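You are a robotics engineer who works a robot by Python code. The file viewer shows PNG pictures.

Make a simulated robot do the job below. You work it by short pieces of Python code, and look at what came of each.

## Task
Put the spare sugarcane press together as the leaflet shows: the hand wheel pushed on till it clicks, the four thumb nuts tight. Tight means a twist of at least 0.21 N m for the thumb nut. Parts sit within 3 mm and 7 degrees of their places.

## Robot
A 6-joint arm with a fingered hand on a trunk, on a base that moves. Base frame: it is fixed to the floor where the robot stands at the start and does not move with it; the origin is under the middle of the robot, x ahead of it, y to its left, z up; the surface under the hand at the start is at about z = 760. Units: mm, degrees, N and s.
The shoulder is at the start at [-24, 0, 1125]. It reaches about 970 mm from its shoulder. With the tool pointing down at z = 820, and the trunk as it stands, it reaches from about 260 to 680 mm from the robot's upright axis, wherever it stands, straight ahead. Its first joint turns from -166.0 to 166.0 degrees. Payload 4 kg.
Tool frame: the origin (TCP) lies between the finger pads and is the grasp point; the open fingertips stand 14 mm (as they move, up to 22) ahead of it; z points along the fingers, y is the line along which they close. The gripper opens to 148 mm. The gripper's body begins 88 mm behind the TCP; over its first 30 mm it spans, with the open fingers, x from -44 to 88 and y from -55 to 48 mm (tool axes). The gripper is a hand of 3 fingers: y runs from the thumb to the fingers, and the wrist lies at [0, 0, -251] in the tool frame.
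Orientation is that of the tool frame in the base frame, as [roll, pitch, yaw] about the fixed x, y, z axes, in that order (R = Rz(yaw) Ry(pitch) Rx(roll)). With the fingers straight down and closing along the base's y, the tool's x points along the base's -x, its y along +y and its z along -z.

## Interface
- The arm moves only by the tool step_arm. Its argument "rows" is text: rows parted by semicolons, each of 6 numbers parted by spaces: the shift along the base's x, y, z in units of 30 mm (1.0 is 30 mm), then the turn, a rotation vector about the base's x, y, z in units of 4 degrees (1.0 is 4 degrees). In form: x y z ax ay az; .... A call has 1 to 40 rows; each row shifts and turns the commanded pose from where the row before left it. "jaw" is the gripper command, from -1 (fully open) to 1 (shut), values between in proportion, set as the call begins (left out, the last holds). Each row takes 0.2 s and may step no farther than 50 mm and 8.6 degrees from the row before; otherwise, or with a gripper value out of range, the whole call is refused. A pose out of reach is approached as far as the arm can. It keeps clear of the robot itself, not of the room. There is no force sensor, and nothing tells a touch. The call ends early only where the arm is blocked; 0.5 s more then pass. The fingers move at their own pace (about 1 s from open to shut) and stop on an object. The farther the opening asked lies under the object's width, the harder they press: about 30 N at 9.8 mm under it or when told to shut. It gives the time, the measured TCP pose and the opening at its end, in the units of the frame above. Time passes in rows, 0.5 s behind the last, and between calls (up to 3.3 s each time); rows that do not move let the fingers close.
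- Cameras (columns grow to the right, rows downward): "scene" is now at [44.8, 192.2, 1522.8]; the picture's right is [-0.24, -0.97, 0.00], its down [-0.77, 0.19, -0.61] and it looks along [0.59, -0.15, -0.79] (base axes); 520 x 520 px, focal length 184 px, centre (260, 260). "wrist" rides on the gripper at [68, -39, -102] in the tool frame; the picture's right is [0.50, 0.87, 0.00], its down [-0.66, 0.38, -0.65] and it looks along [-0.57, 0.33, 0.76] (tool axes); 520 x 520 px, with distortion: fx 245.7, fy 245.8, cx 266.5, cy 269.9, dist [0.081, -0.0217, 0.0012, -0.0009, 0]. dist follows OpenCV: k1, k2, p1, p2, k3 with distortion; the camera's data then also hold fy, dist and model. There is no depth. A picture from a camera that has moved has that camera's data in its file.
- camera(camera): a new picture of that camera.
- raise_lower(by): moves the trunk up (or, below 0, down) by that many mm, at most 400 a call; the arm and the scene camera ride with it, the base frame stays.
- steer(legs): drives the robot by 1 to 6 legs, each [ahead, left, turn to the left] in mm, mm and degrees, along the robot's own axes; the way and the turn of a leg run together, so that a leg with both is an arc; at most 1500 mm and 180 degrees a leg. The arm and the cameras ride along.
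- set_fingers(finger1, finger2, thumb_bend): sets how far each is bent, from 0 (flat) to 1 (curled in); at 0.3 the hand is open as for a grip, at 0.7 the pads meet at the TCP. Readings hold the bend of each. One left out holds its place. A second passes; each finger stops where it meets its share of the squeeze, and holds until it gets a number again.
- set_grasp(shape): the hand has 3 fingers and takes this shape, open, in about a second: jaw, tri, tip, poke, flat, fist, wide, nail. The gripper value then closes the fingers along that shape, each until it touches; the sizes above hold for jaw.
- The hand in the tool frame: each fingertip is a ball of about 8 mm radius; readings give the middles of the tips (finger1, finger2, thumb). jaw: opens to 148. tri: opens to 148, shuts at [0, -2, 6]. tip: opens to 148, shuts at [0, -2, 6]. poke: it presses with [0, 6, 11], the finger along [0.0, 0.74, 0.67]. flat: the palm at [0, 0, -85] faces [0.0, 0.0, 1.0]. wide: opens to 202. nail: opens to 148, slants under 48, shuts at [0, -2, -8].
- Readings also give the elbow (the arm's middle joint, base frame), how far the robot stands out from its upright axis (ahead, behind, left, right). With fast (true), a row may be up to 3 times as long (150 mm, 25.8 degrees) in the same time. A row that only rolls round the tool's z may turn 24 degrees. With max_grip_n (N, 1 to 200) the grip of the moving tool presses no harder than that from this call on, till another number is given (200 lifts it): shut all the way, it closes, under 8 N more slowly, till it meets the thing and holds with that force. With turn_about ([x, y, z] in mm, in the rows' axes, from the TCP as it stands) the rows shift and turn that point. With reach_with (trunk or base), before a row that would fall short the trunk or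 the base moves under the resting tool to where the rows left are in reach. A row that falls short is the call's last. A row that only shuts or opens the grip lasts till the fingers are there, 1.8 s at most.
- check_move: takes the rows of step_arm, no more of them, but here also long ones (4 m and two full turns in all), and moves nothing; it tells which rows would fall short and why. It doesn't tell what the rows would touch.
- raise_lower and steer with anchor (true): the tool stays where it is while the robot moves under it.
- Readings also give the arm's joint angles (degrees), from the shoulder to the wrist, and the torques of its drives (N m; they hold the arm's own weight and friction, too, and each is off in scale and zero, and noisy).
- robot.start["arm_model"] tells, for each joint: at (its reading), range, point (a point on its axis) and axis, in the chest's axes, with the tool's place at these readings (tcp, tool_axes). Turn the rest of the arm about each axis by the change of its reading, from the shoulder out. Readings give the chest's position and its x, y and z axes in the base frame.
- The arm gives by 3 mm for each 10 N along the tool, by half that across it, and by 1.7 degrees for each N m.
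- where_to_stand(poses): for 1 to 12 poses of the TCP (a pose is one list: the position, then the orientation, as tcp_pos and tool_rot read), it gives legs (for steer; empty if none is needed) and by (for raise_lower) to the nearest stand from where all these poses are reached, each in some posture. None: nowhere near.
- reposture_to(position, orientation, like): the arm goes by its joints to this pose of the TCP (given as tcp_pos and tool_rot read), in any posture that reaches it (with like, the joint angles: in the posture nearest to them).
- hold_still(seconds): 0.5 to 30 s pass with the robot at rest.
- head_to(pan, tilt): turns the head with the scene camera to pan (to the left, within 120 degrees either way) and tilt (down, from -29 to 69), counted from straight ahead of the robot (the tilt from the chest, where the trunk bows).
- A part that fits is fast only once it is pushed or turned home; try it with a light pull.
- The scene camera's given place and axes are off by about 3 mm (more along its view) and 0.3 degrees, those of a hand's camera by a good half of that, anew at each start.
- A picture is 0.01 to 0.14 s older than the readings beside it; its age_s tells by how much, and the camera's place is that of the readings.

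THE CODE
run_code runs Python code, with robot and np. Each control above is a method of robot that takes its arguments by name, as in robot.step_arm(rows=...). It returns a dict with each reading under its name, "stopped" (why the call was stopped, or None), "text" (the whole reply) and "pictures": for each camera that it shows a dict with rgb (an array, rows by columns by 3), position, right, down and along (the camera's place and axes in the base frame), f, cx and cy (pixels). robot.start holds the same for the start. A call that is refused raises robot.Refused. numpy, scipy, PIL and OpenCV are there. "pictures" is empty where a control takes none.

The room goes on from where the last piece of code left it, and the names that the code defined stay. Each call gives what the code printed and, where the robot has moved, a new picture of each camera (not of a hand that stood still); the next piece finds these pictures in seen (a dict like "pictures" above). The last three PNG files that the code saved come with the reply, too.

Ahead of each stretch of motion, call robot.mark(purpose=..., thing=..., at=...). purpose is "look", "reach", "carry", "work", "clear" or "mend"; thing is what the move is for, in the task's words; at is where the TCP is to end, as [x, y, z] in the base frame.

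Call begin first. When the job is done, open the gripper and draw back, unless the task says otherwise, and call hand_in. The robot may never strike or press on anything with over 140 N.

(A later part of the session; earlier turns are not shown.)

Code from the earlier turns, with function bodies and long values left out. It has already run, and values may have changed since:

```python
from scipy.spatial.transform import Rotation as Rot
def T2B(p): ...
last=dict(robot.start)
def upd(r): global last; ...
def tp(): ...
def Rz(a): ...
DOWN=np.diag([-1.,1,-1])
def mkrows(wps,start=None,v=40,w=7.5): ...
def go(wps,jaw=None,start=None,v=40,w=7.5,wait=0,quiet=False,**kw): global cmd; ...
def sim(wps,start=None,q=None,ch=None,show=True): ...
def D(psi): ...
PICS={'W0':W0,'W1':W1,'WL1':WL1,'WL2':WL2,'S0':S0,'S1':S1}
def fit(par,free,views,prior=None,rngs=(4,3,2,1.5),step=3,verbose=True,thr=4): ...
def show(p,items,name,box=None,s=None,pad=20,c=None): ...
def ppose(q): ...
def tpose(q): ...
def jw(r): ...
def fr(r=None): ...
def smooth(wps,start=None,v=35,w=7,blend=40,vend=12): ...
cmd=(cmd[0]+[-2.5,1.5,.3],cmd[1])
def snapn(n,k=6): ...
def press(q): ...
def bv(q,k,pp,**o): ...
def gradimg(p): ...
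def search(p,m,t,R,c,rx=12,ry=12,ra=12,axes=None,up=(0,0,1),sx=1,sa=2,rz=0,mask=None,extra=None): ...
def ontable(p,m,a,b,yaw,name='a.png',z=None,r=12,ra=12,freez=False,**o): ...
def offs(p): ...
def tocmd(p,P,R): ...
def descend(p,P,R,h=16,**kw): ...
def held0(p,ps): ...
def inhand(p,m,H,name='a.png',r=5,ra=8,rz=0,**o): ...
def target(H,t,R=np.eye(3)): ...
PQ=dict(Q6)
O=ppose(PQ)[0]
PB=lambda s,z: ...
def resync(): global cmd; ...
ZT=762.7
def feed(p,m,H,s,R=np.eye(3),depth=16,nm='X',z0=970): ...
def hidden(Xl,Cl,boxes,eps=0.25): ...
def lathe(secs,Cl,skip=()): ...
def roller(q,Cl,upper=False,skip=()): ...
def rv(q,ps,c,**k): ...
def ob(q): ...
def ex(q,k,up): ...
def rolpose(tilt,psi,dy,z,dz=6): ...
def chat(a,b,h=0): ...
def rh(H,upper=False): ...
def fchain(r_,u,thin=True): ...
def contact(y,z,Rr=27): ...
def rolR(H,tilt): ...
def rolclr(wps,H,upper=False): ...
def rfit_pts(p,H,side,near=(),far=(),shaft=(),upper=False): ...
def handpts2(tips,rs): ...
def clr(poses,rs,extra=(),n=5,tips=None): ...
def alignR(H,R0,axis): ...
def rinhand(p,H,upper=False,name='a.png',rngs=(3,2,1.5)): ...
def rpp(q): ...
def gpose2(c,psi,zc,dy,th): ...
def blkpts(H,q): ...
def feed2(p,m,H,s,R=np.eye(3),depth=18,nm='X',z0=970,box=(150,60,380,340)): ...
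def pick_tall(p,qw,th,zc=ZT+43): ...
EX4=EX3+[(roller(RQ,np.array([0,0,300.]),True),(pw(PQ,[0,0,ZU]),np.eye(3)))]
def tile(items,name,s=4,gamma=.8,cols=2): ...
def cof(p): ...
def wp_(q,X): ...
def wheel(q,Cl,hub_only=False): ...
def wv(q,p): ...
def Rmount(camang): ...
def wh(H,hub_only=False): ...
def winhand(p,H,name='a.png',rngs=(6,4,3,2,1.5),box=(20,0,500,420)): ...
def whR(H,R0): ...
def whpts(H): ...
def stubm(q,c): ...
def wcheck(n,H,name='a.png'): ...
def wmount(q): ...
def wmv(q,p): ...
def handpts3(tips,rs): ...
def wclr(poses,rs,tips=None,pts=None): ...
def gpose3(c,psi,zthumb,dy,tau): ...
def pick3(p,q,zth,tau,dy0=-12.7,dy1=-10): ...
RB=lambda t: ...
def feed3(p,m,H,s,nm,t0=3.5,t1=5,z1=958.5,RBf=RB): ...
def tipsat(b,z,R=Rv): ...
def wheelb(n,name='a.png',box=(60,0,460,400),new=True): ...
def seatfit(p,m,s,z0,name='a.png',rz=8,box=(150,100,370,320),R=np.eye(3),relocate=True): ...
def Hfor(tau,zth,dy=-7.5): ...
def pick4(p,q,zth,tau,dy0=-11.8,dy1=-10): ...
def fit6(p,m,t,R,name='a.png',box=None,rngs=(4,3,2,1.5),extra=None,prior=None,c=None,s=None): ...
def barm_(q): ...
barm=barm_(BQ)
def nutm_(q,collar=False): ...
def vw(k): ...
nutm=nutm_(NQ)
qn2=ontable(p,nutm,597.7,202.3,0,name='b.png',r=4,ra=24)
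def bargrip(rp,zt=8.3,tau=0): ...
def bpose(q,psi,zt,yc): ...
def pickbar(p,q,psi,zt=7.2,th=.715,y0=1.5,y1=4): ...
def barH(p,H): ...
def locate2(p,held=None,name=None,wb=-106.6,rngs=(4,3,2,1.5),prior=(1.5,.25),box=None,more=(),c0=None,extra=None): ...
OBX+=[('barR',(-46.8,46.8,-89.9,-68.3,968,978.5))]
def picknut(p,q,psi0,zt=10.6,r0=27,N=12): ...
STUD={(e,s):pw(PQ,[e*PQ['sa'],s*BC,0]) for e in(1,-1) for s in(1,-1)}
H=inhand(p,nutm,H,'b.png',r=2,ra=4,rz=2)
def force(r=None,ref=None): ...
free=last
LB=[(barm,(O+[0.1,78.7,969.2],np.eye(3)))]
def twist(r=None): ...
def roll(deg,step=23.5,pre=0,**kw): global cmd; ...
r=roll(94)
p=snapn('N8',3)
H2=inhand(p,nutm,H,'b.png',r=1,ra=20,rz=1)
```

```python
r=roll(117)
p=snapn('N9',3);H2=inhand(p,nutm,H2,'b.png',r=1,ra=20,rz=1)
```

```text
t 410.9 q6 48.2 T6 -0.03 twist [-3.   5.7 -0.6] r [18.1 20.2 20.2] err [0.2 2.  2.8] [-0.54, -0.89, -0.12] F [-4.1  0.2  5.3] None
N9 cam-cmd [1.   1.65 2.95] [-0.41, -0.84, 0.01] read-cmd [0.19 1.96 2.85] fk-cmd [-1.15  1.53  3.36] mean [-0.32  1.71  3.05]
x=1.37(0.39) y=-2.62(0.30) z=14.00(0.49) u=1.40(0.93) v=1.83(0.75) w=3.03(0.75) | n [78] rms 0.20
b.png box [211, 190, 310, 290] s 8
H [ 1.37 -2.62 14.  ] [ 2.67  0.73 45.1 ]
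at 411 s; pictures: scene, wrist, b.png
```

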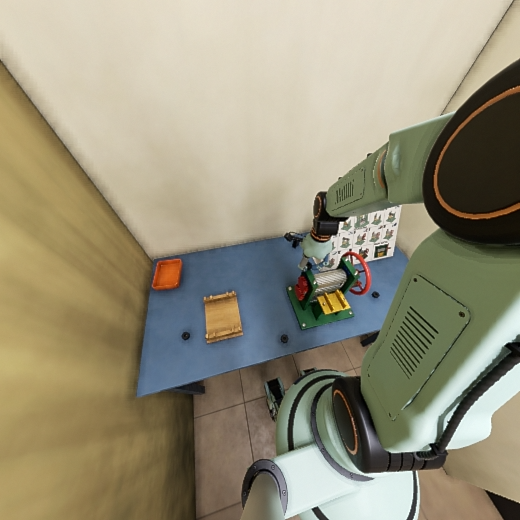

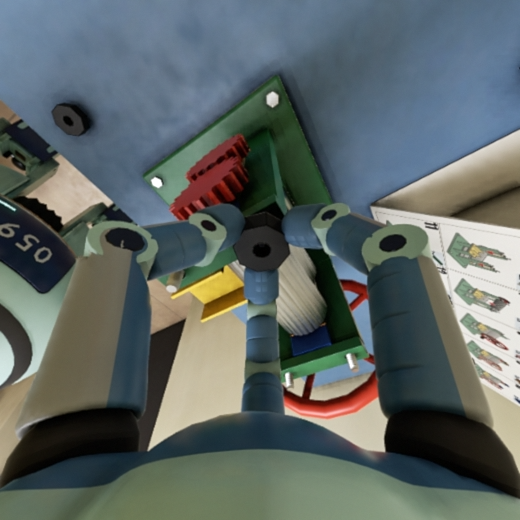

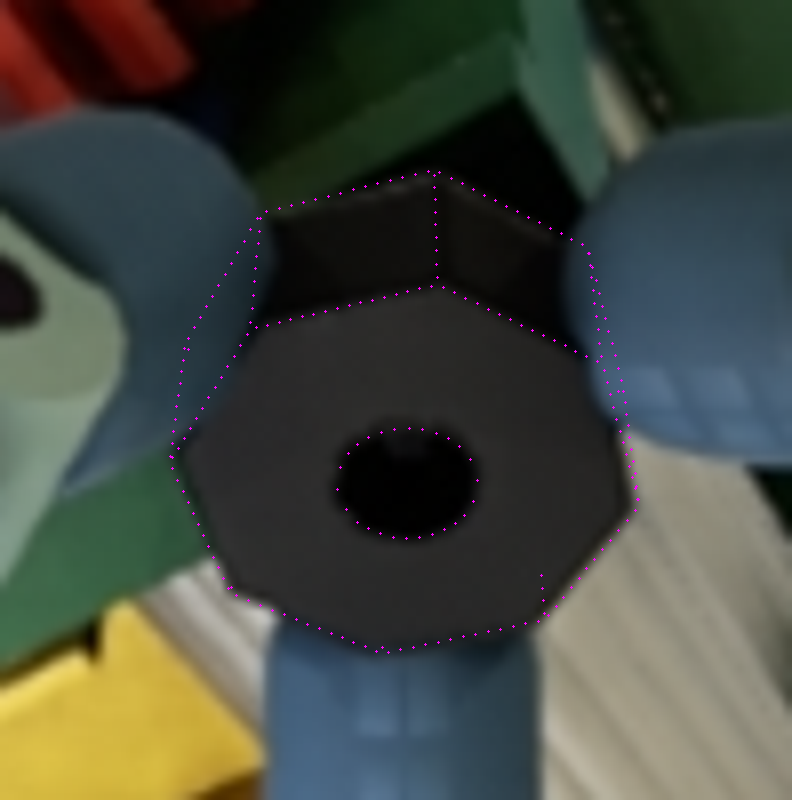

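```python
r=roll(115)
p=snapn('N10',3);H2=inhand(p,nutm,H2,'b.png',r=1,ra=20,rz=1)
locate2(p,(nutm,H2),'a.png',wb=None,more=LB,extra=EX4,box=(150,100,410,330))
```

```text
t 412.3 q6 164.2 T6 -0.08 twist [1.2 0.8 0. ] r [19.3 20.1 18.6] err [-0.9  2.8  2.3] [-0.71, 1.02, 0.1] F [-4.3  2.9  1.3] None
N10 cam-cmd [-0.78  3.17  2.91] [-0.71, 0.98, 0.12] read-cmd [-0.91  2.82  2.35] fk-cmd [-2.56  1.95  2.67] mean [-1.75  2.65  2.64]
x=2.12(0.40) y=-0.90(0.30) z=13.26(0.51) u=-0.03(0.96) v=0.77(0.79) w=-0.61(0.91) | n [76] rms 0.23
b.png box [215, 192, 313, 292] s 8
H [ 2.12 -0.9  13.26] [ 2.95  1.46 44.47]
Ax=1.82(0.47) Ay=2.19(0.56) Az=-1.97(0.95) Au=-0.24(0.09) Av=0.24(0.09) Aw=0.28(0.13) | n [192, 23] rms 0.35
tool [ 663.94 -284.61  995.64] tool-cmd [-0.68, 4.19, 0.58] [-0.74, 0.93, 0.37]
held rel press [32.6, 78.31, 982.39] [-3.5, 0.55, 49.96]
a.png box [150, 100, 410, 330] s 4.62
at 412 s; pictures: scene, wrist, b.png, a.png
```

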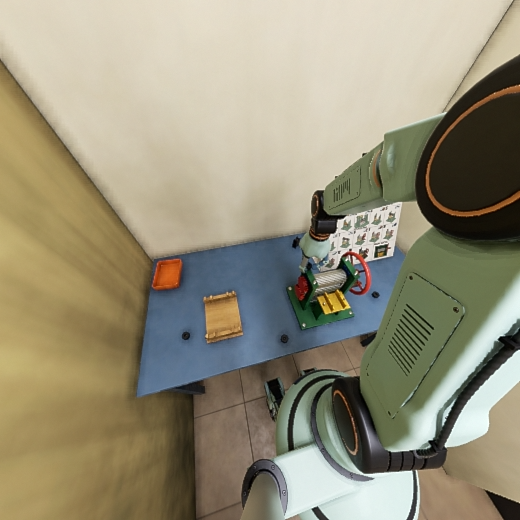

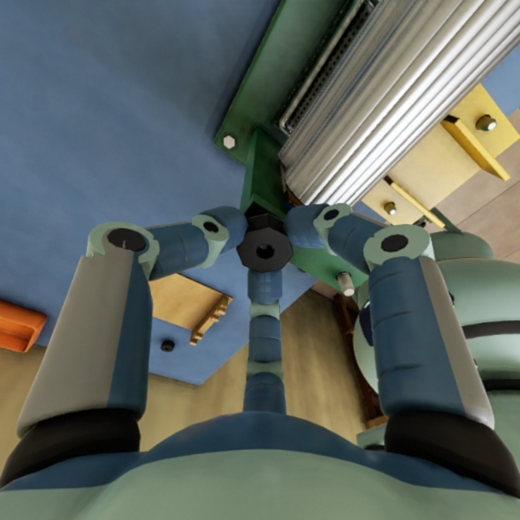

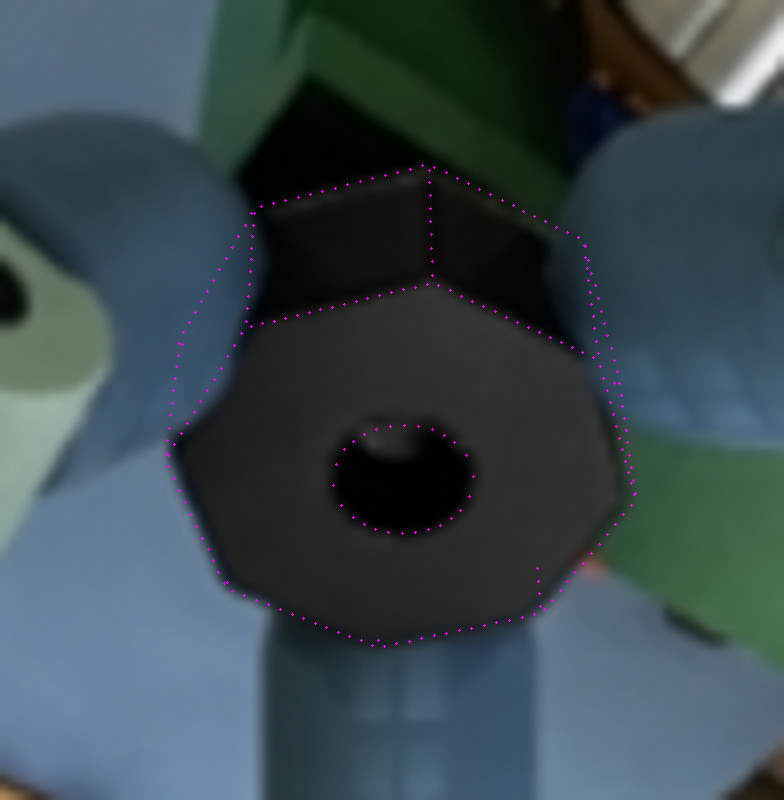

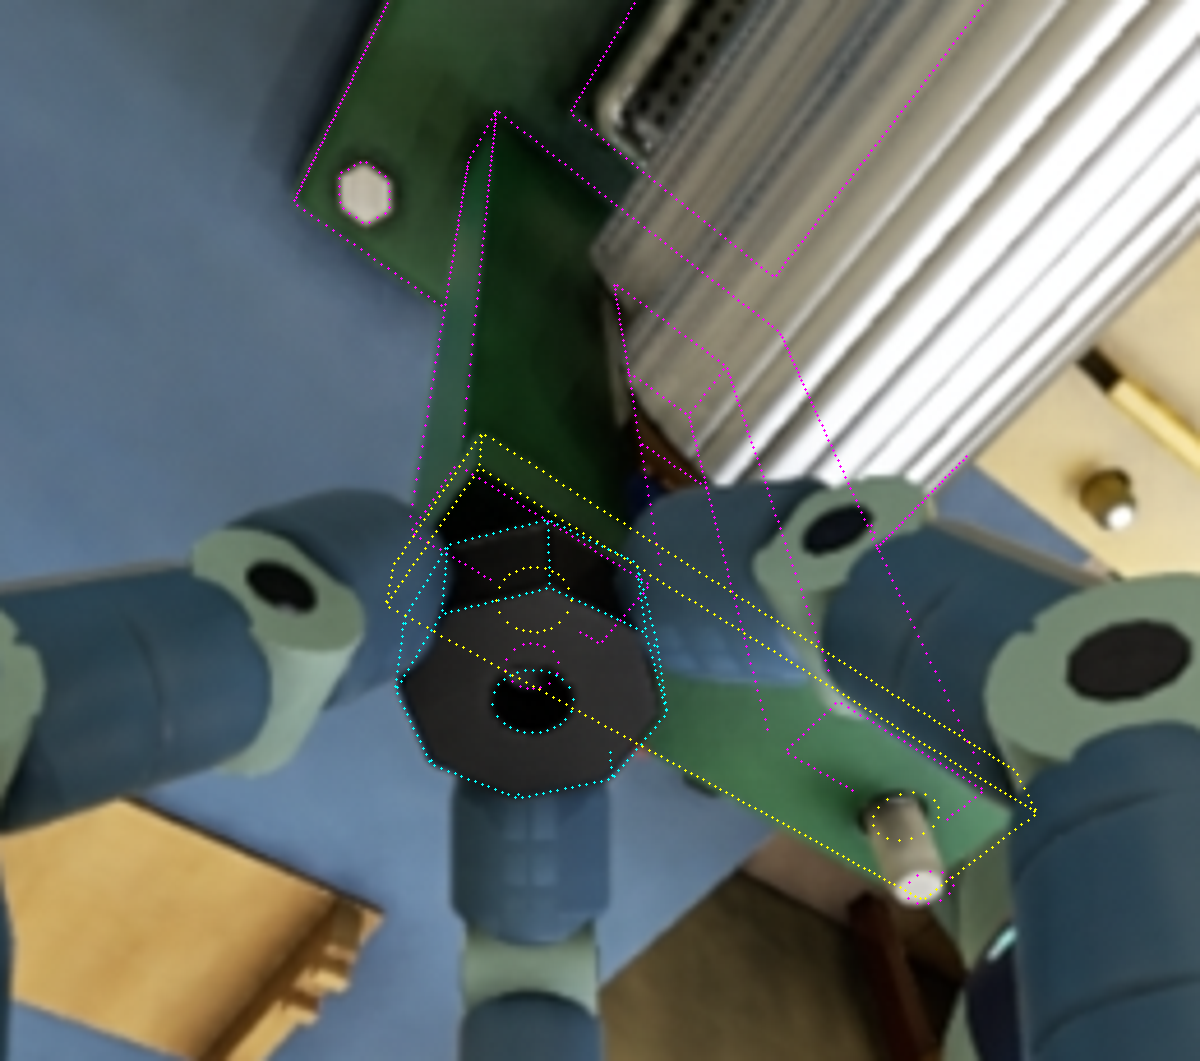

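```python
def psi_of(R): return np.degrees(np.arctan2((R@DOWN.T)[1,0],(R@DOWN.T)[0,0]))
def rowsof(seq,start):
    """seq of ('r',deg) | ('z',) | (P,R); returns rows text and the end pose"""
    P,R=start;rows=[]
    for s in seq:
        if isinstance(s[0],str) and s[0]=='z': rows.append(np.zeros(6))
        elif isinstance(s[0],str):
            deg=s[1];n=int(np.ceil(abs(deg)/(s[2] if len(s)>2 else 23.5)));rows+=[np.r_[0,0,0,T2B(R[:,2])*deg/n/4]]*n;R=R@Rz(deg)
        else:
            rr,(P,R)=mkrows([s],(P,R),w=8.4);rows+=rr
    return '; '.join(' '.join('%.5f'%v for v in x) for x in rows),(P,R)
def seq(s,**kw):
    global cmd
    t,end=rowsof(s,cmd);r=upd(robot.step_arm(rows=t,**kw));cmd=end;P,R=tp()
    print('t',r['t'],'q6',r['joint angles'][-1],'T6',r['joint torques'][-1],'twist',twist().round(1),'r',fr()[:,0].round(1),'err',(P-cmd[0]).round(1),Rot.from_matrix(R@cmd[1].T).as_rotvec(degrees=True).round(2).tolist(),'F',force(r,free).round(1),r['stopped'])
    return r
Rb=cmd[1]@Rz(-315);Rv=D(psi_of(Rb));print(psi_of(Rb))
r=seq([('z',),('r',-308),(cmd[0]+[-1.2,.2,0],Rv)],jaw=jw(27))
p=snapn('N11',4)
locate2(p,None,None,wb=None,more=LB,extra=EX4)
def nutfit(p,e,s,z0=980,yaw0=None,name='a.png',pxy=.15):
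    c=cof(p);t0=STUD[e,s]+[0,0,z0]
    t,R=search(p,nutm,t0,Rz(yaw0 or 0),c,0,0,22 if yaw0 is None else 8,rz=3,sa=1,sx=.5)
    q=dict(a=t[0],b=t[1],z=t[2],yaw=np.degrees(np.arctan2(R[1,0],R[0,0])))
    q=fit(q,['a','b','z','yaw'],[(p,lambda q:(nutm,tpose(q),c),{})],step=1,rngs=(2,1.5),prior=dict(a=pxy,b=pxy))
    if name: show(p,[(nutm,tpose(q),c),(press(PQ),ppose(PQ),c)],name,box=(205,170,325,300),s=8)
    return q
qn=nutfit(p,1,1)
```

```text
49.00385716194707
t 416.6 q6 -151.5 T6 0.0 twist [ 3.  -0.1 -0.6] r [26.1 26.5 27. ] err [1.  2.  1.8] [0.18, 1.43, 0.29] F [ 0.6  0.5 -0.2] None
N11 cam-cmd [2.47 2.16 1.  ] [0.03, 1.23, 0.44] read-cmd [1.04 1.98 1.85] fk-cmd [ 1.63  1.75 -0.05] mean [1.38 1.96 0.93]
Ax=-0.01(0.30) Ay=1.76(0.24) Az=-0.94(0.26) Au=-0.08(0.07) Av=0.10(0.05) Aw=-0.39(0.07) | n [183, 128] rms 0.29
tool [ 665.11 -285.13  994.92] tool-cmd [1.68, 3.48, -0.14] [-0.06, 0.96, -0.08]
a=663.95(0.06) b=-285.90(0.13) z=981.48(0.24) yaw=24.68(0.63) | n [233] rms 0.38
a.png box [205, 170, 325, 300] s 8
at 417 s; pictures: scene, wrist, a.png
```

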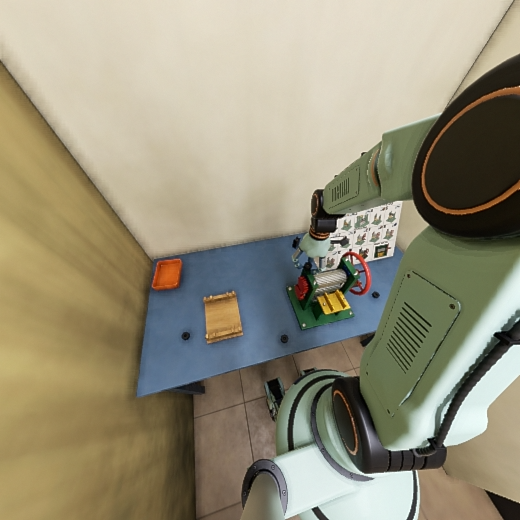

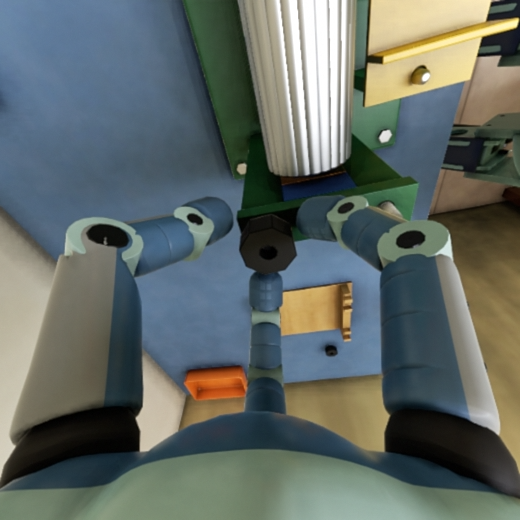

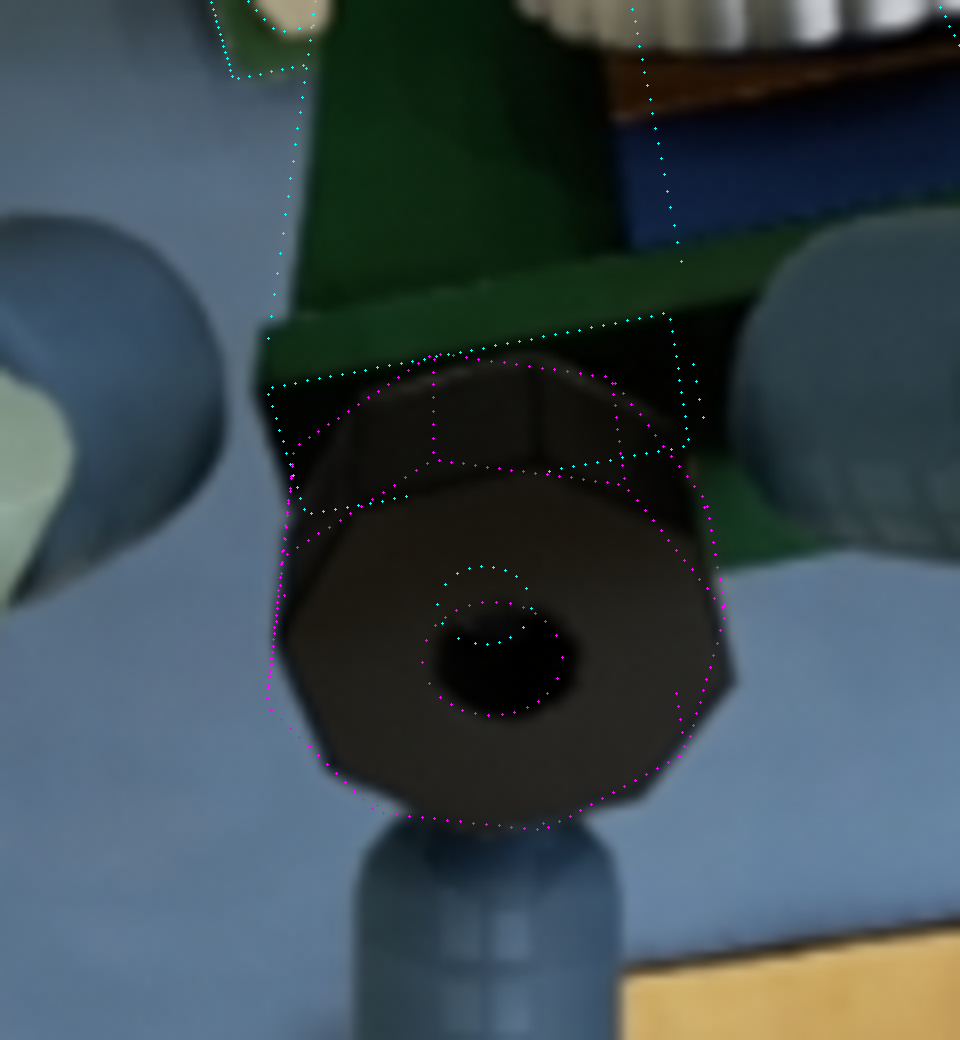

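```python
def bright(p,g=.5):
    p2={k:v for k,v in p.items() if k in ('position','right','down','along','f','cx','cy','fy','dist','model','rd','cmd','est','loc','cloc')}
    p2['rgb']=(255*(p['rgb']/255.)**g).astype(np.uint8);return p2
print(p.keys())
def nutfit(p,e,s,z0=980,yaw0=None,name='a.png',pxy=.5,box=(205,170,325,300),rz=3):
    c=cof(p);t0=STUD[e,s]+[0,0,z0];pb=bright(p)
    t,R=search(pb,nutm,t0,Rz(yaw0 or 0),c,1.5,1.5,22 if yaw0 is None else 8,rz=rz,sa=2,sx=.75)
    q=dict(a=t0[0],b=t0[1],z=t[2],yaw=np.degrees(np.arctan2(R[1,0],R[0,0])))
    q=fit(q,['a','b','z','yaw'],[(pb,lambda q:(nutm,tpose(q),c),{})],step=1,rngs=(3,2,1.5),prior=dict(a=pxy,b=pxy))
    if name: show(pb,[(nutm,tpose(q),c),(press(PQ),ppose(PQ),c)],name,box=box,s=8)
    return q
p=snapn('N11',8);locate2(p,None,None,wb=None,more=LB,extra=EX4);qn=nutfit(p,1,1,yaw0=4)
```

```text
dict_keys(['position', 'right', 'down', 'along', 'f', 'cx', 'cy', 'fy', 'dist', 'model', 'age_s', 'rgb', 'rd', 'cmd', 'est', 'g', 'loc', 'cloc', 'gx', 'gy'])
N11 cam-cmd [2.47 2.16 1.  ] [0.03, 1.23, 0.44] read-cmd [1.04 1.98 1.85] fk-cmd [ 1.63  1.75 -0.05] mean [1.38 1.96 0.93]
Ax=0.00(0.31) Ay=1.74(0.24) Az=-0.93(0.26) Au=-0.07(0.07) Av=0.10(0.05) Aw=-0.38(0.07) | n [184, 128] rms 0.30
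tool [ 665.11 -285.13  994.93] tool-cmd [1.68, 3.47, -0.12] [-0.05, 0.96, -0.07]
a=663.14(0.05) b=-285.69(0.17) z=981.43(0.26) yaw=4.82(0.46) | n [291] rms 0.35
a.png box [205, 170, 325, 300] s 8
at 417 s; pictures: a.png
```

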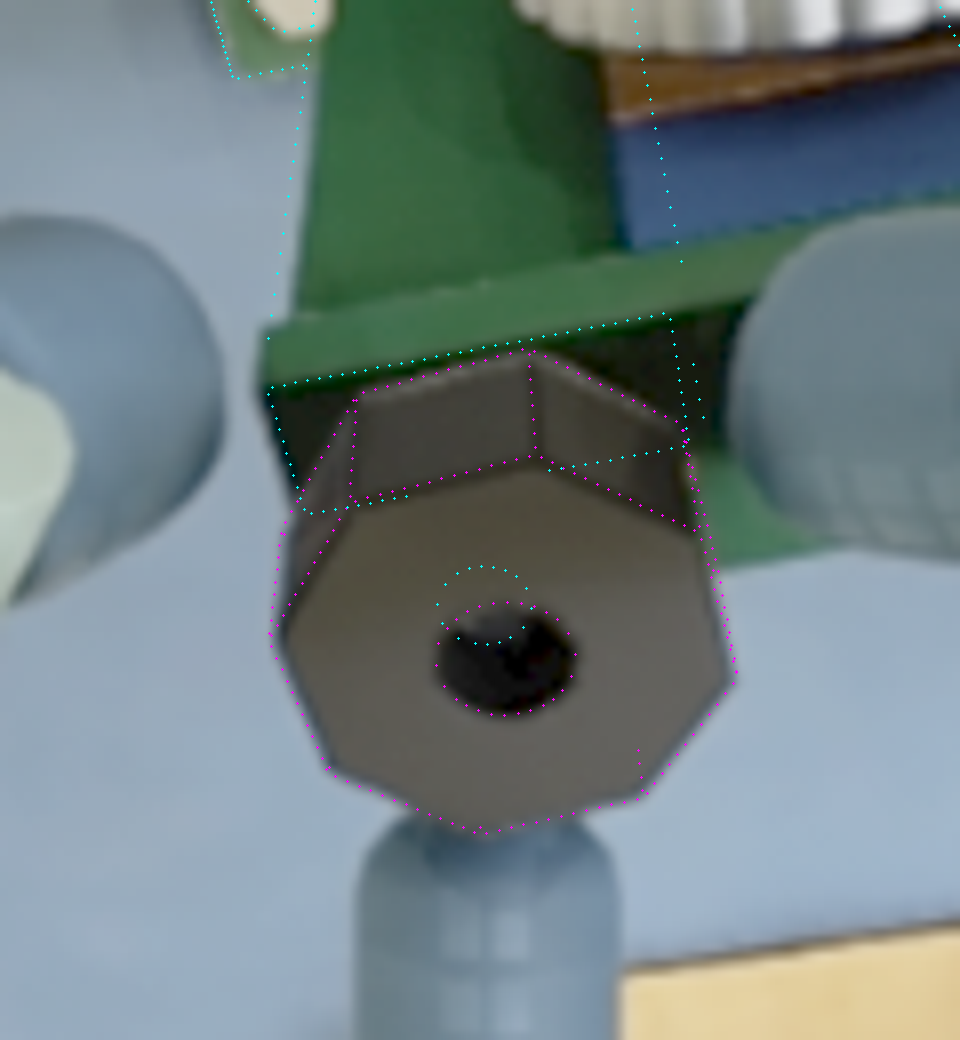

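```python
tile([(PICS[k],(248,234,284,266)) for k in ['N6','N7','N8','N9','N10','N11']],'a.png',s=14,gamma=.33,cols=3)
```

```text
at 417 s; pictures: a.png
```

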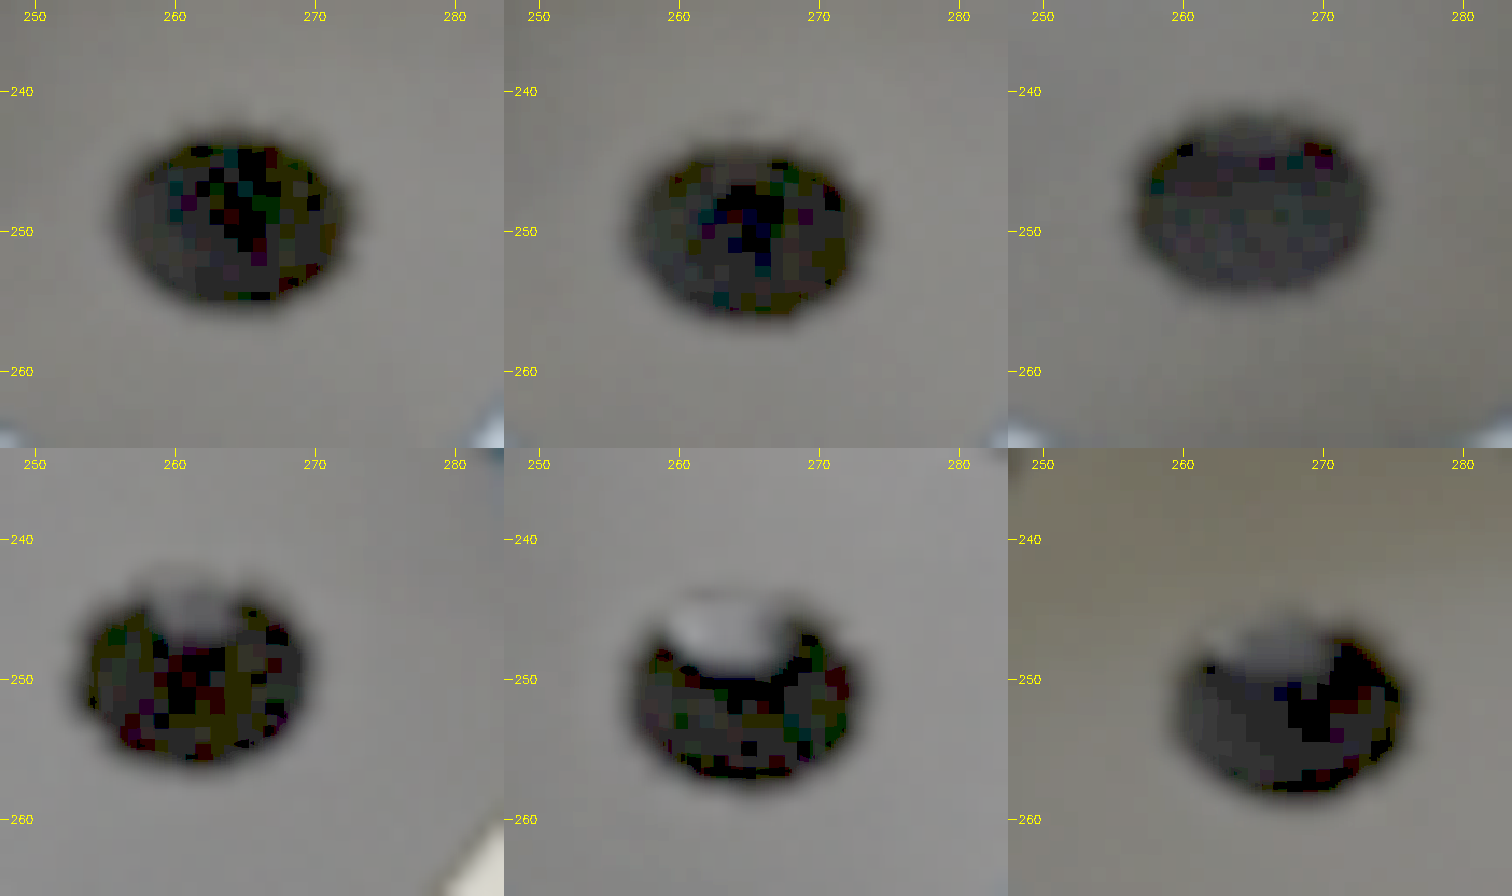

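```python
TURN={(1,1):326}
r=seq([(cmd[0]+[-.8,-.5,0],cmd[1]),('z',),('r',160)],jaw=1)
r=seq([('r',158)]);TURN[1,1]+=318
p=snapn('N12',4);H2=inhand(bright(p),nutm,H,None,r=1,ra=22,rz=1)
tile([(PICS[k],(248,234,284,266)) for k in ['N10','N12']],'a.png',s=14,gamma=.33,cols=3)
```

```text
t 419.5 q6 7.6 T6 -0.04 twist [ 0.8 -1.4 -1.4] r [19.6 20.2 19.9] err [ 0.2  2.1 -0.6] [0.31, -0.87, -0.11] F [ 0.6  4.1 -1.1] None
t 421.3 q6 168.0 T6 -0.12 twist [0.5 1.8 0.6] r [20.1 20.5 18.6] err [ 0.2  2.  -0.8] [-0.51, 0.79, -0.31] F [ 1.   3.3 -4.8] None
N12 cam-cmd [ 2.01  3.12 -0.19] [-0.61, 0.81, -0.2] read-cmd [ 0.24  2.02 -0.75] fk-cmd [ 0.07  2.68 -2.13] mean [ 0.44  2.6  -1.03]
x=2.16(0.38) y=-1.32(0.29) z=11.87(0.49) u=2.39(0.93) v=2.44(0.73) w=-5.43(0.58) | n [83] rms 0.25
H [ 2.16 -1.32 11.87] [ 3.44  1.57 43.64]
at 421 s; pictures: scene, wrist, a.png
```

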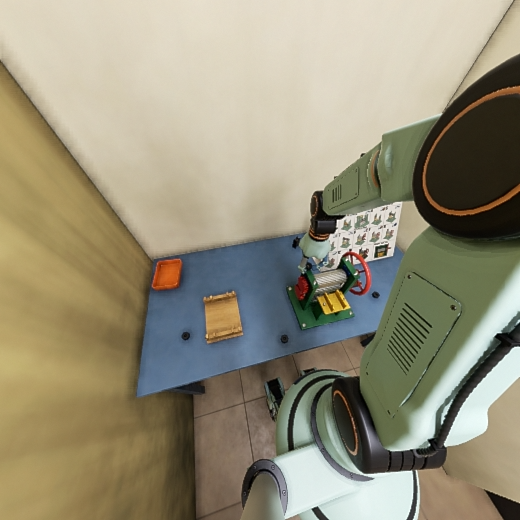

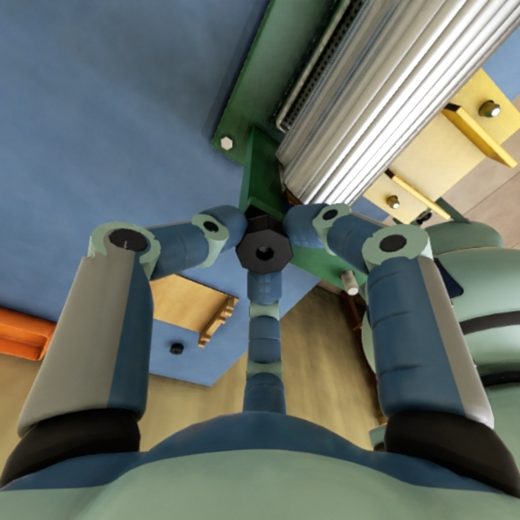

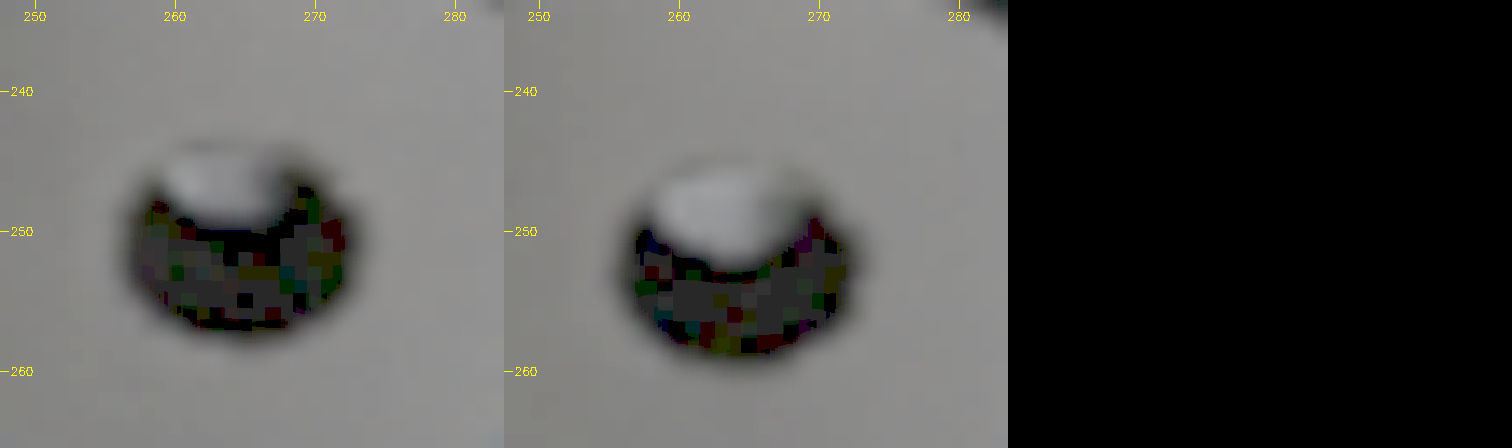

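```python
r=seq([('z',),('r',-315)],jaw=jw(26))
p=snapn('N13',6);locate2(p,None,None,wb=None,more=LB,extra=EX4);qn=nutfit(p,1,1,z0=980,yaw0=2)
def tight(r): return twist(r).mean()<-3 or abs(r['joint torques'][-1]+.05)>.17
done=0
r=seq([('z',),('r',105)],jaw=1);done+=105
while not tight(r) and done<315:
    r=seq([('r',105)]);done+=105
TURN[1,1]+=done;print(TURN)
p=snapn('N14',4);H2=inhand(bright(p),nutm,H,'b.png',r=1,ra=22,rz=3)
```

```text
t 425.4 q6 -148.7 T6 -0.04 twist [-0.5 -1.3  0.2] r [25.6 24.8 25.9] err [0.2 2.1 0.5] [0.26, 1.28, 0.09] F [ 1.1  0.5 -2.3] None
N13 cam-cmd [0.54 2.16 1.13] [0.18, 1.14, 0.18] read-cmd [0.17 2.14 0.55] fk-cmd [-0.34  1.91 -0.13] mean [-0.21  2.07  0.51]
Ax=0.82(0.28) Ay=0.91(0.22) Az=-1.19(0.25) Au=0.09(0.07) Av=0.33(0.05) Aw=-0.25(0.08) | n [183, 123] rms 0.28
tool [ 662.96 -286.03  994.4 ] tool-cmd [0.34, 3.07, -0.65] [0.22, 1.13, -0.12]
a=663.13(0.06) b=-285.25(0.19) z=979.89(0.29) yaw=1.66(0.38) | n [290] rms 0.41
a.png box [205, 170, 325, 300] s 8
t 427.7 q6 -45.4 T6 -0.02 twist [-0.3 -2.8  0.9] r [19.3 19.7 19.5] err [0.5 4.1 0.3] [1.23, -0.31, -0.41] F [-0.4  2.9 -4.3] None
t 429.2 q6 62.9 T6 -0.02 twist [0.5 0.6 0. ] r [18.9 20.8 20.1] err [ 1.7  2.4 -0.2] [-0.65, -1.01, -0.51] F [ 3.1  4.3 -4.2] None
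t 430.6 q6 168.1 T6 -0.09 twist [-5.6  0.6  0. ] r [18.1 20.8 20.1] err [ 0.5  2.8 -0.2] [-0.61, 0.69, -0.31] F [ 0.7 -1.5 -5. ] None
{(1, 1): 959}
N14 cam-cmd [ 1.77  3.02 -0.39] [-0.59, 0.63, -0.1] read-cmd [ 0.47  2.78 -0.15] fk-cmd [ 0.8   2.02 -1.2 ] mean [ 0.68  2.61 -0.58]
x=1.22(0.45) y=-1.59(0.30) z=13.32(0.55) u=2.65(0.99) v=1.65(0.82) w=-0.13(0.63) | n [76] rms 0.25
b.png box [213, 192, 312, 292] s 8
H [ 1.22 -1.59 13.32] [ 3.31  0.94 40.95]
at 431 s; pictures: scene, wrist, a.png, b.png
```

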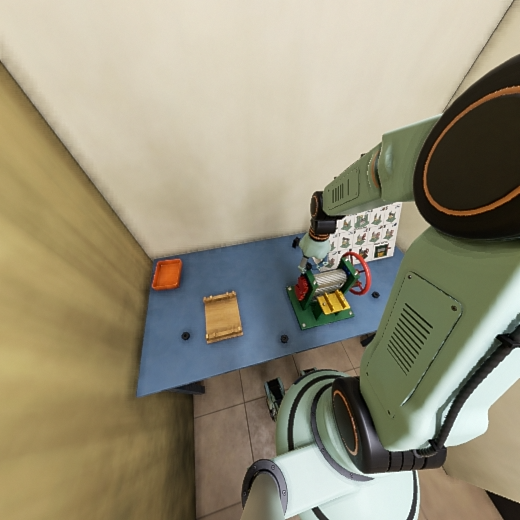

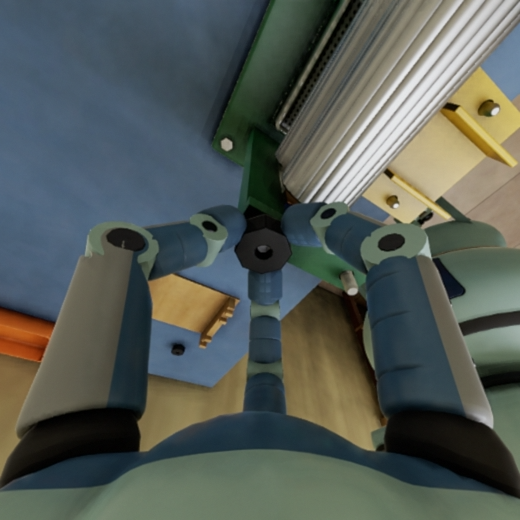

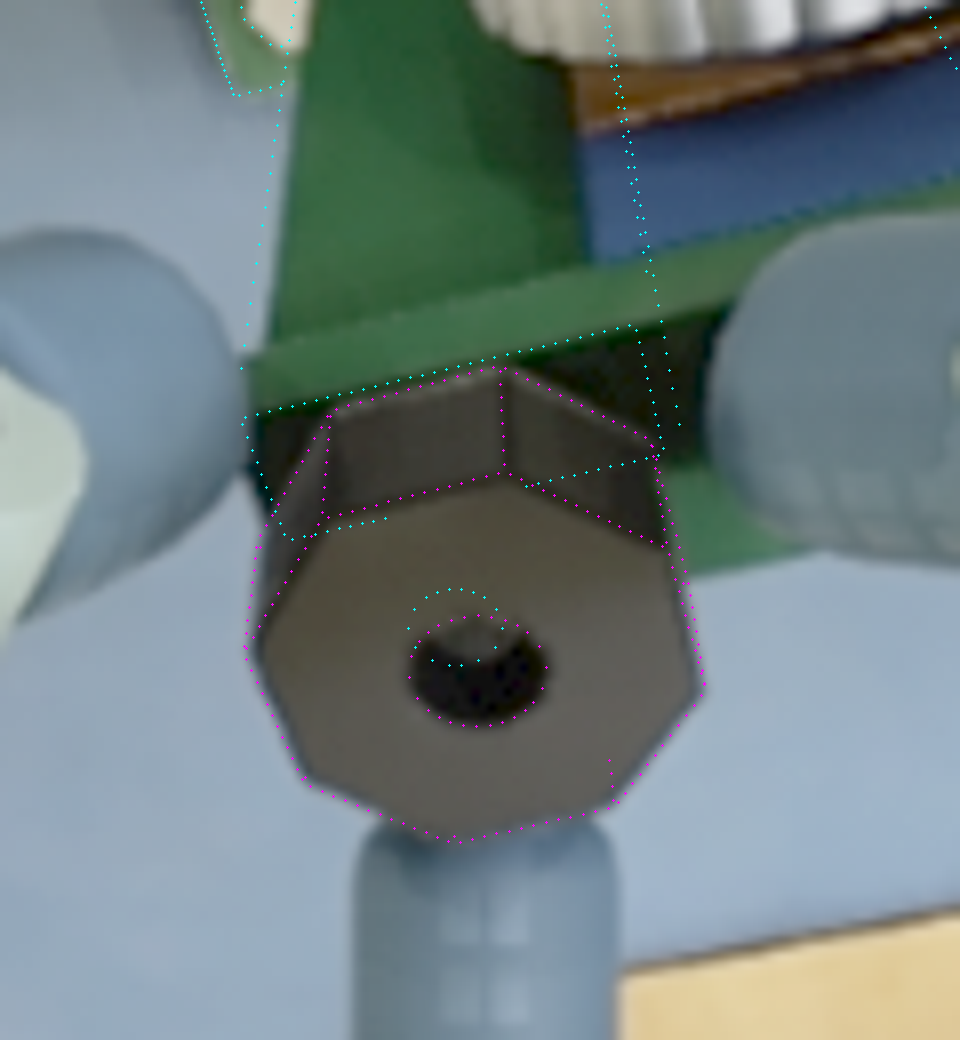

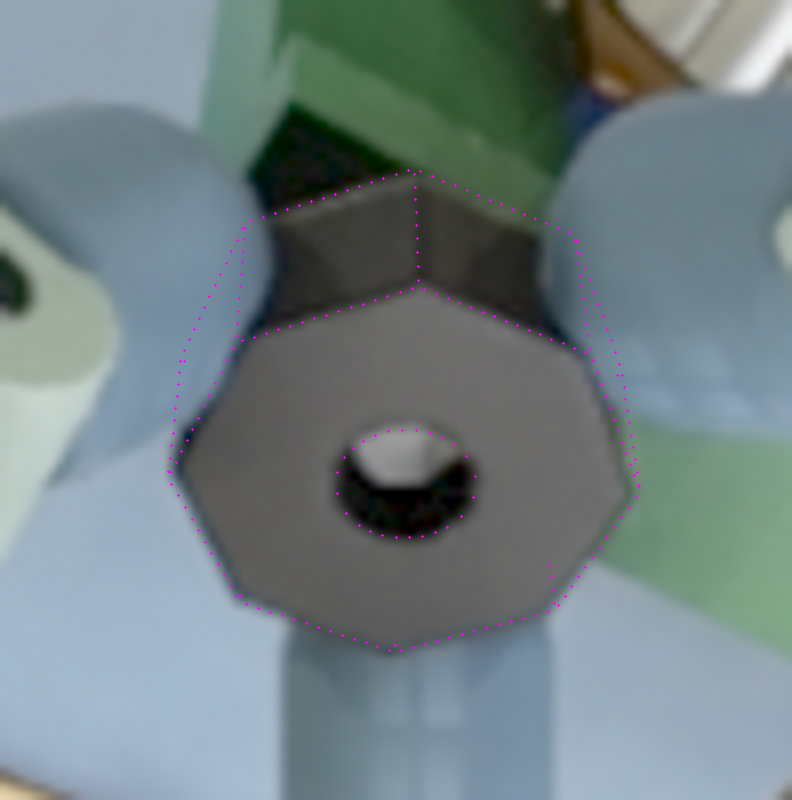

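```python
r=seq([('z',),('r',-274)],jaw=jw(26))
done=0
r=seq([('z',),('r',45)],jaw=1);done+=45
while not tight(r) and done<270:
    r=seq([('r',45)]);done+=45
TURN[1,1]+=done;print(TURN)
p=snapn('N15',4);H2=inhand(bright(p),nutm,H,'b.png',r=1,ra=22,rz=3)
```

```text
t 434.3 q6 -109.2 T6 -0.05 twist [-1.9 -0.6  0.7] r [25.3 26.1 26. ] err [1.2 2.8 0.1] [1.04, 0.69, -0.01] F [ 0.5  0.5 -0.1] None
t 436.2 q6 -64.4 T6 -0.04 twist [-0.8 -1.4 -0.9] r [20.3 19.8 18.7] err [ 0.3  2.6 -1.1] [1.24, -0.39, -0.51] F [ 0.1  1.4 -2.9] None
t 437.1 q6 -18.8 T6 -0.01 twist [-0.8 -1.1 -0.9] r [20.3 20.  18.7] err [ 0.1  2.9 -0.7] [0.68, -0.95, -0.31] F [-1.2  1.4 -4. ] None
t 438.0 q6 27.8 T6 0.1 twist [-2.6 -1.1 -0.9] r [20.6 20.  18.7] err [-0.3  2.6  1.8] [-0.13, -0.93, -0.41] F [-1.5  4.6 -3.7] None
t 438.9 q6 73.7 T6 0.15 twist [-10.9  -2.9  -1.5] r [20.2 18.9 19.3] err [-0.3  2.5  0. ] [-0.72, -0.97, -0.11] F [-1.5  5.3 -5.5] None
{(1, 1): 1139}
N15 cam-cmd [0.46 2.69 0.35] [-0.7, -0.85, 0.06] read-cmd [-0.35  2.5   0.05] fk-cmd [-0.33  2.43 -1.3 ] mean [-0.41  2.54 -0.3 ]
x=3.28(0.42) y=-1.69(0.31) z=14.26(0.52) u=2.68(0.98) v=1.77(0.94) w=-0.55(0.69) | n [75] rms 0.26
b.png box [215, 188, 314, 289] s 8
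H [ 3.28 -1.69 14.26] [ 3.37  1.09 38.53]
at 439 s; pictures: scene, wrist, b.png
```

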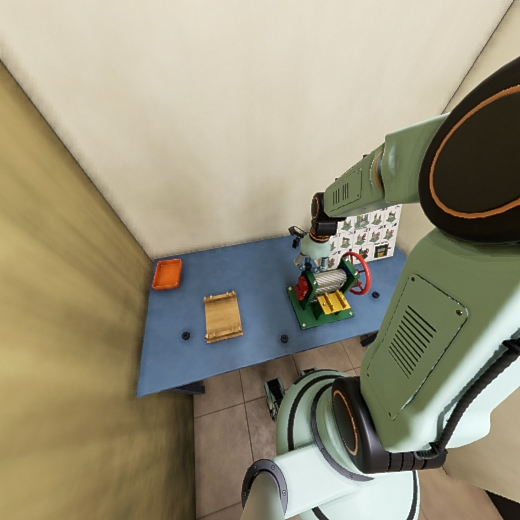

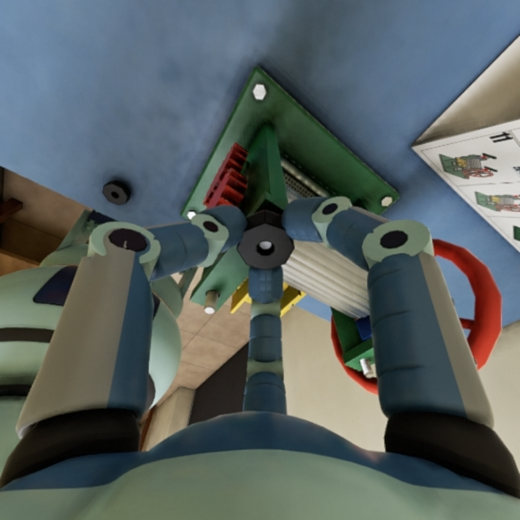

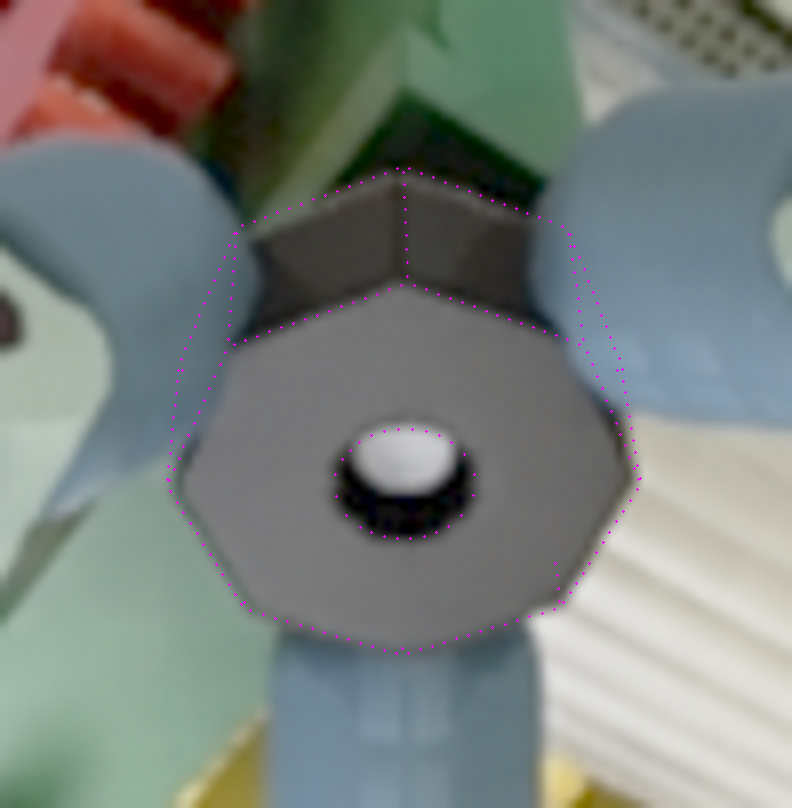

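```python
rr=robot.camera(camera='wrist');print([k for k in rr.keys()],rr.get('joint torques'))
r=seq([('r',22)]);TURN[1,1]+=22
p=snapn('N16',4);H2=inhand(bright(p),nutm,H2,'b.png',r=1,ra=22,rz=1)
print([robot.camera(camera='wrist').get('joint torques') for i in range(3)])
```

```text
['stopped', 'text', 'taken', 'pictures'] None
t 439.6 q6 96.0 T6 0.36 twist [-10.5   3.7   0.6] r [21.5 18.3 18.7] err [-0.2  4.7 -1.4] [-1.01, -0.22, 0.19] F [-5.1  5.3 -2.7] None
N16 cam-cmd [0.15 3.97 0.9 ] [-0.82, -0.31, 0.3] read-cmd [-0.22  4.66 -1.35] fk-cmd [-2.51  3.65 -0.74] mean [-1.19  4.09 -0.4 ]
x=4.34(0.36) y=-0.99(0.33) z=14.61(0.58) u=-0.41(0.90) v=1.56(0.83) w=-1.86(0.74) | n [78] rms 0.24
b.png box [218, 187, 316, 287] s 8
H [ 4.34 -0.99 14.61] [ 3.44  2.42 28.62]
[None, None, None]
at 440 s; pictures: scene, wrist, b.png
```

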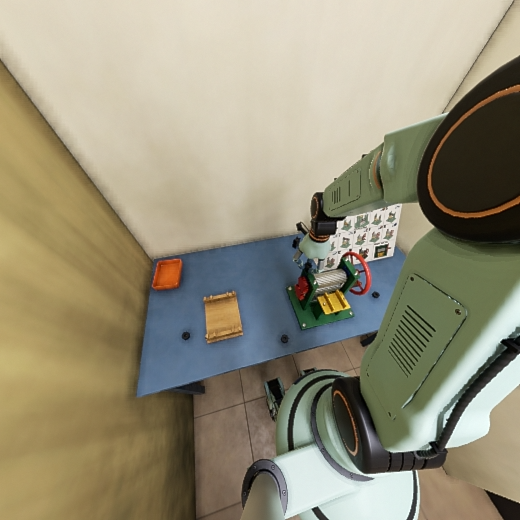

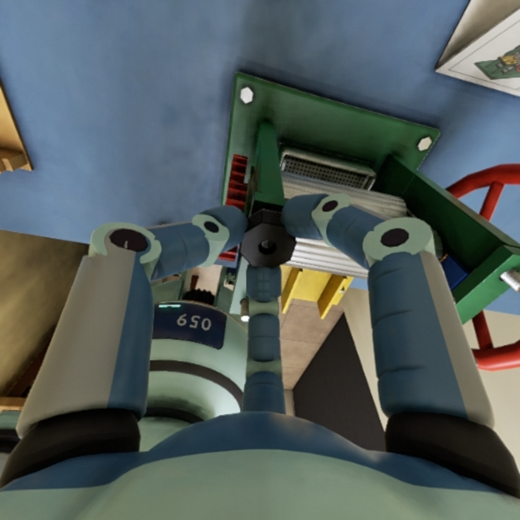

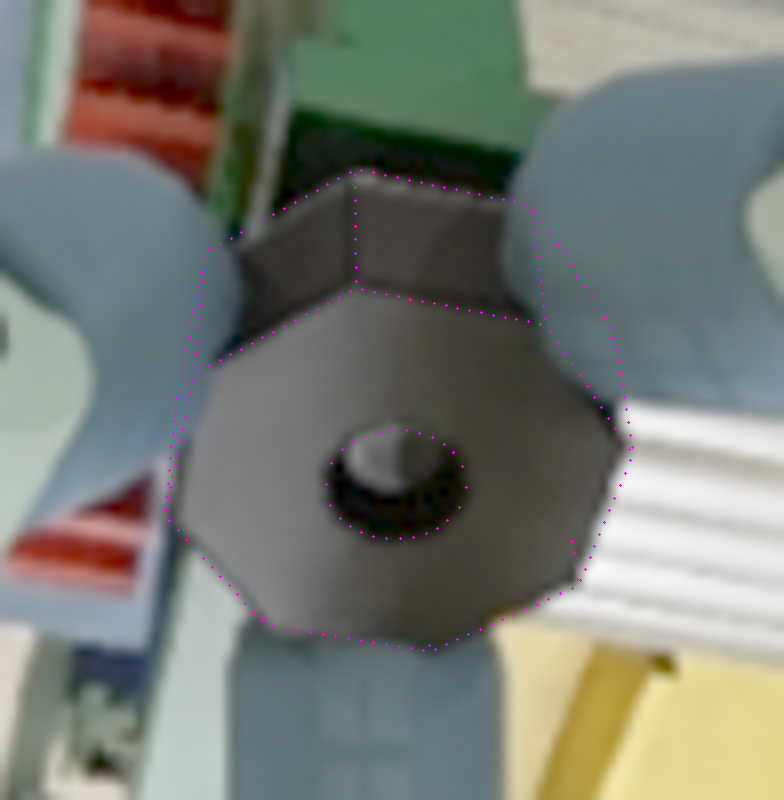

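```python
OBX+=[('nutLB',(17,47,64,94,978,995.2))]
print(psi_of(cmd[1]))
Ph=np.array([qn2['a'],qn2['b'],ZT+16.6]);Rh=D(47.9);ps0=psi_of(cmd[1]);ps0=ps0-360 if ps0>0 else ps0
robot.mark(purpose='clear',thing='thumb nut',at=T2B(cmd[0]+[0,0,35]).tolist())
r=seq([('z',)],jaw=jw(27))
p=snapn('N17',4);locate2(p,None,None,wb=None,more=LB,extra=EX4);qn=nutfit(p,1,1,z0=978.5);NUTF={(1,1):qn}
wps=[(cmd[0]+[0,0,32],cmd[1]),(np.array([645,-150,1035.]),D(ps0+80)),(np.array([612,80,960.]),D(ps0+175)),(Ph+[0,-6,110],D(38)),(Ph+[0,0,42],Rh)]
sim(wps,start=cmd)
rs=fr()[:,0];S=smooth(wps,cmd,45,8.4,40,10);print(len(S),clr(S[1:],rs))
```

```text
163.00385716194705
t 440.7 q6 96.1 T6 -0.06 twist [-1.6  0.1  0.4] r [26.9 27.7 27.5] err [-0.1  2.2  1.4] [-0.94, -0.34, -0.01] F [ 2.5  0.6 -3.1] None
N17 cam-cmd [3.38 2.27 0.96] [-0.86, -0.5, 0.08] read-cmd [-0.12  2.23  1.45] fk-cmd [0.18 2.8  0.74] mean [0.81 2.43 1.05]
Ax=2.75(0.19) Ay=-0.49(0.19) Az=3.21(0.18) Au=0.21(0.04) Av=0.65(0.04) Aw=-0.02(0.04) | n [364, 93] rms 0.37
tool [ 665.01 -286.75 1000.09] tool-cmd [2.39, 2.36, 5.03] [-0.39, 0.3, 0.03]
a=664.42(0.19) b=-286.11(0.06) z=982.14(0.29) yaw=-0.00(0.39) | n [315] rms 0.38
a.png box [205, 170, 325, 300] s 8
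[ 662.62 -289.1  1027.05] [ 11.41   5.89 118.72   2.02  47.96  94.16] 
[ 645. -150. 1035.] [-10.11   2.53 121.78  -1.78  48.23  38.04] 
[612.  80. 960.] [-41.44  20.16 112.9   -7.59  41.48 -21.29] 
[597.57 196.7  889.3 ] [-51.42  36.74  98.61  -9.2   40.26 -69.95] 
[597.57 202.7  821.3 ] [-51.07  44.83  96.94 -10.63  33.9  -78.4 ] 
35 [('nutLB/tip', 11.1), ('stud/tip', 20.7), ('barL/tip', 26.8), ('nutLB/mid', 35.3), ('blueL/tip', 36.3)]
at 441 s; pictures: scene, wrist, a.png
```

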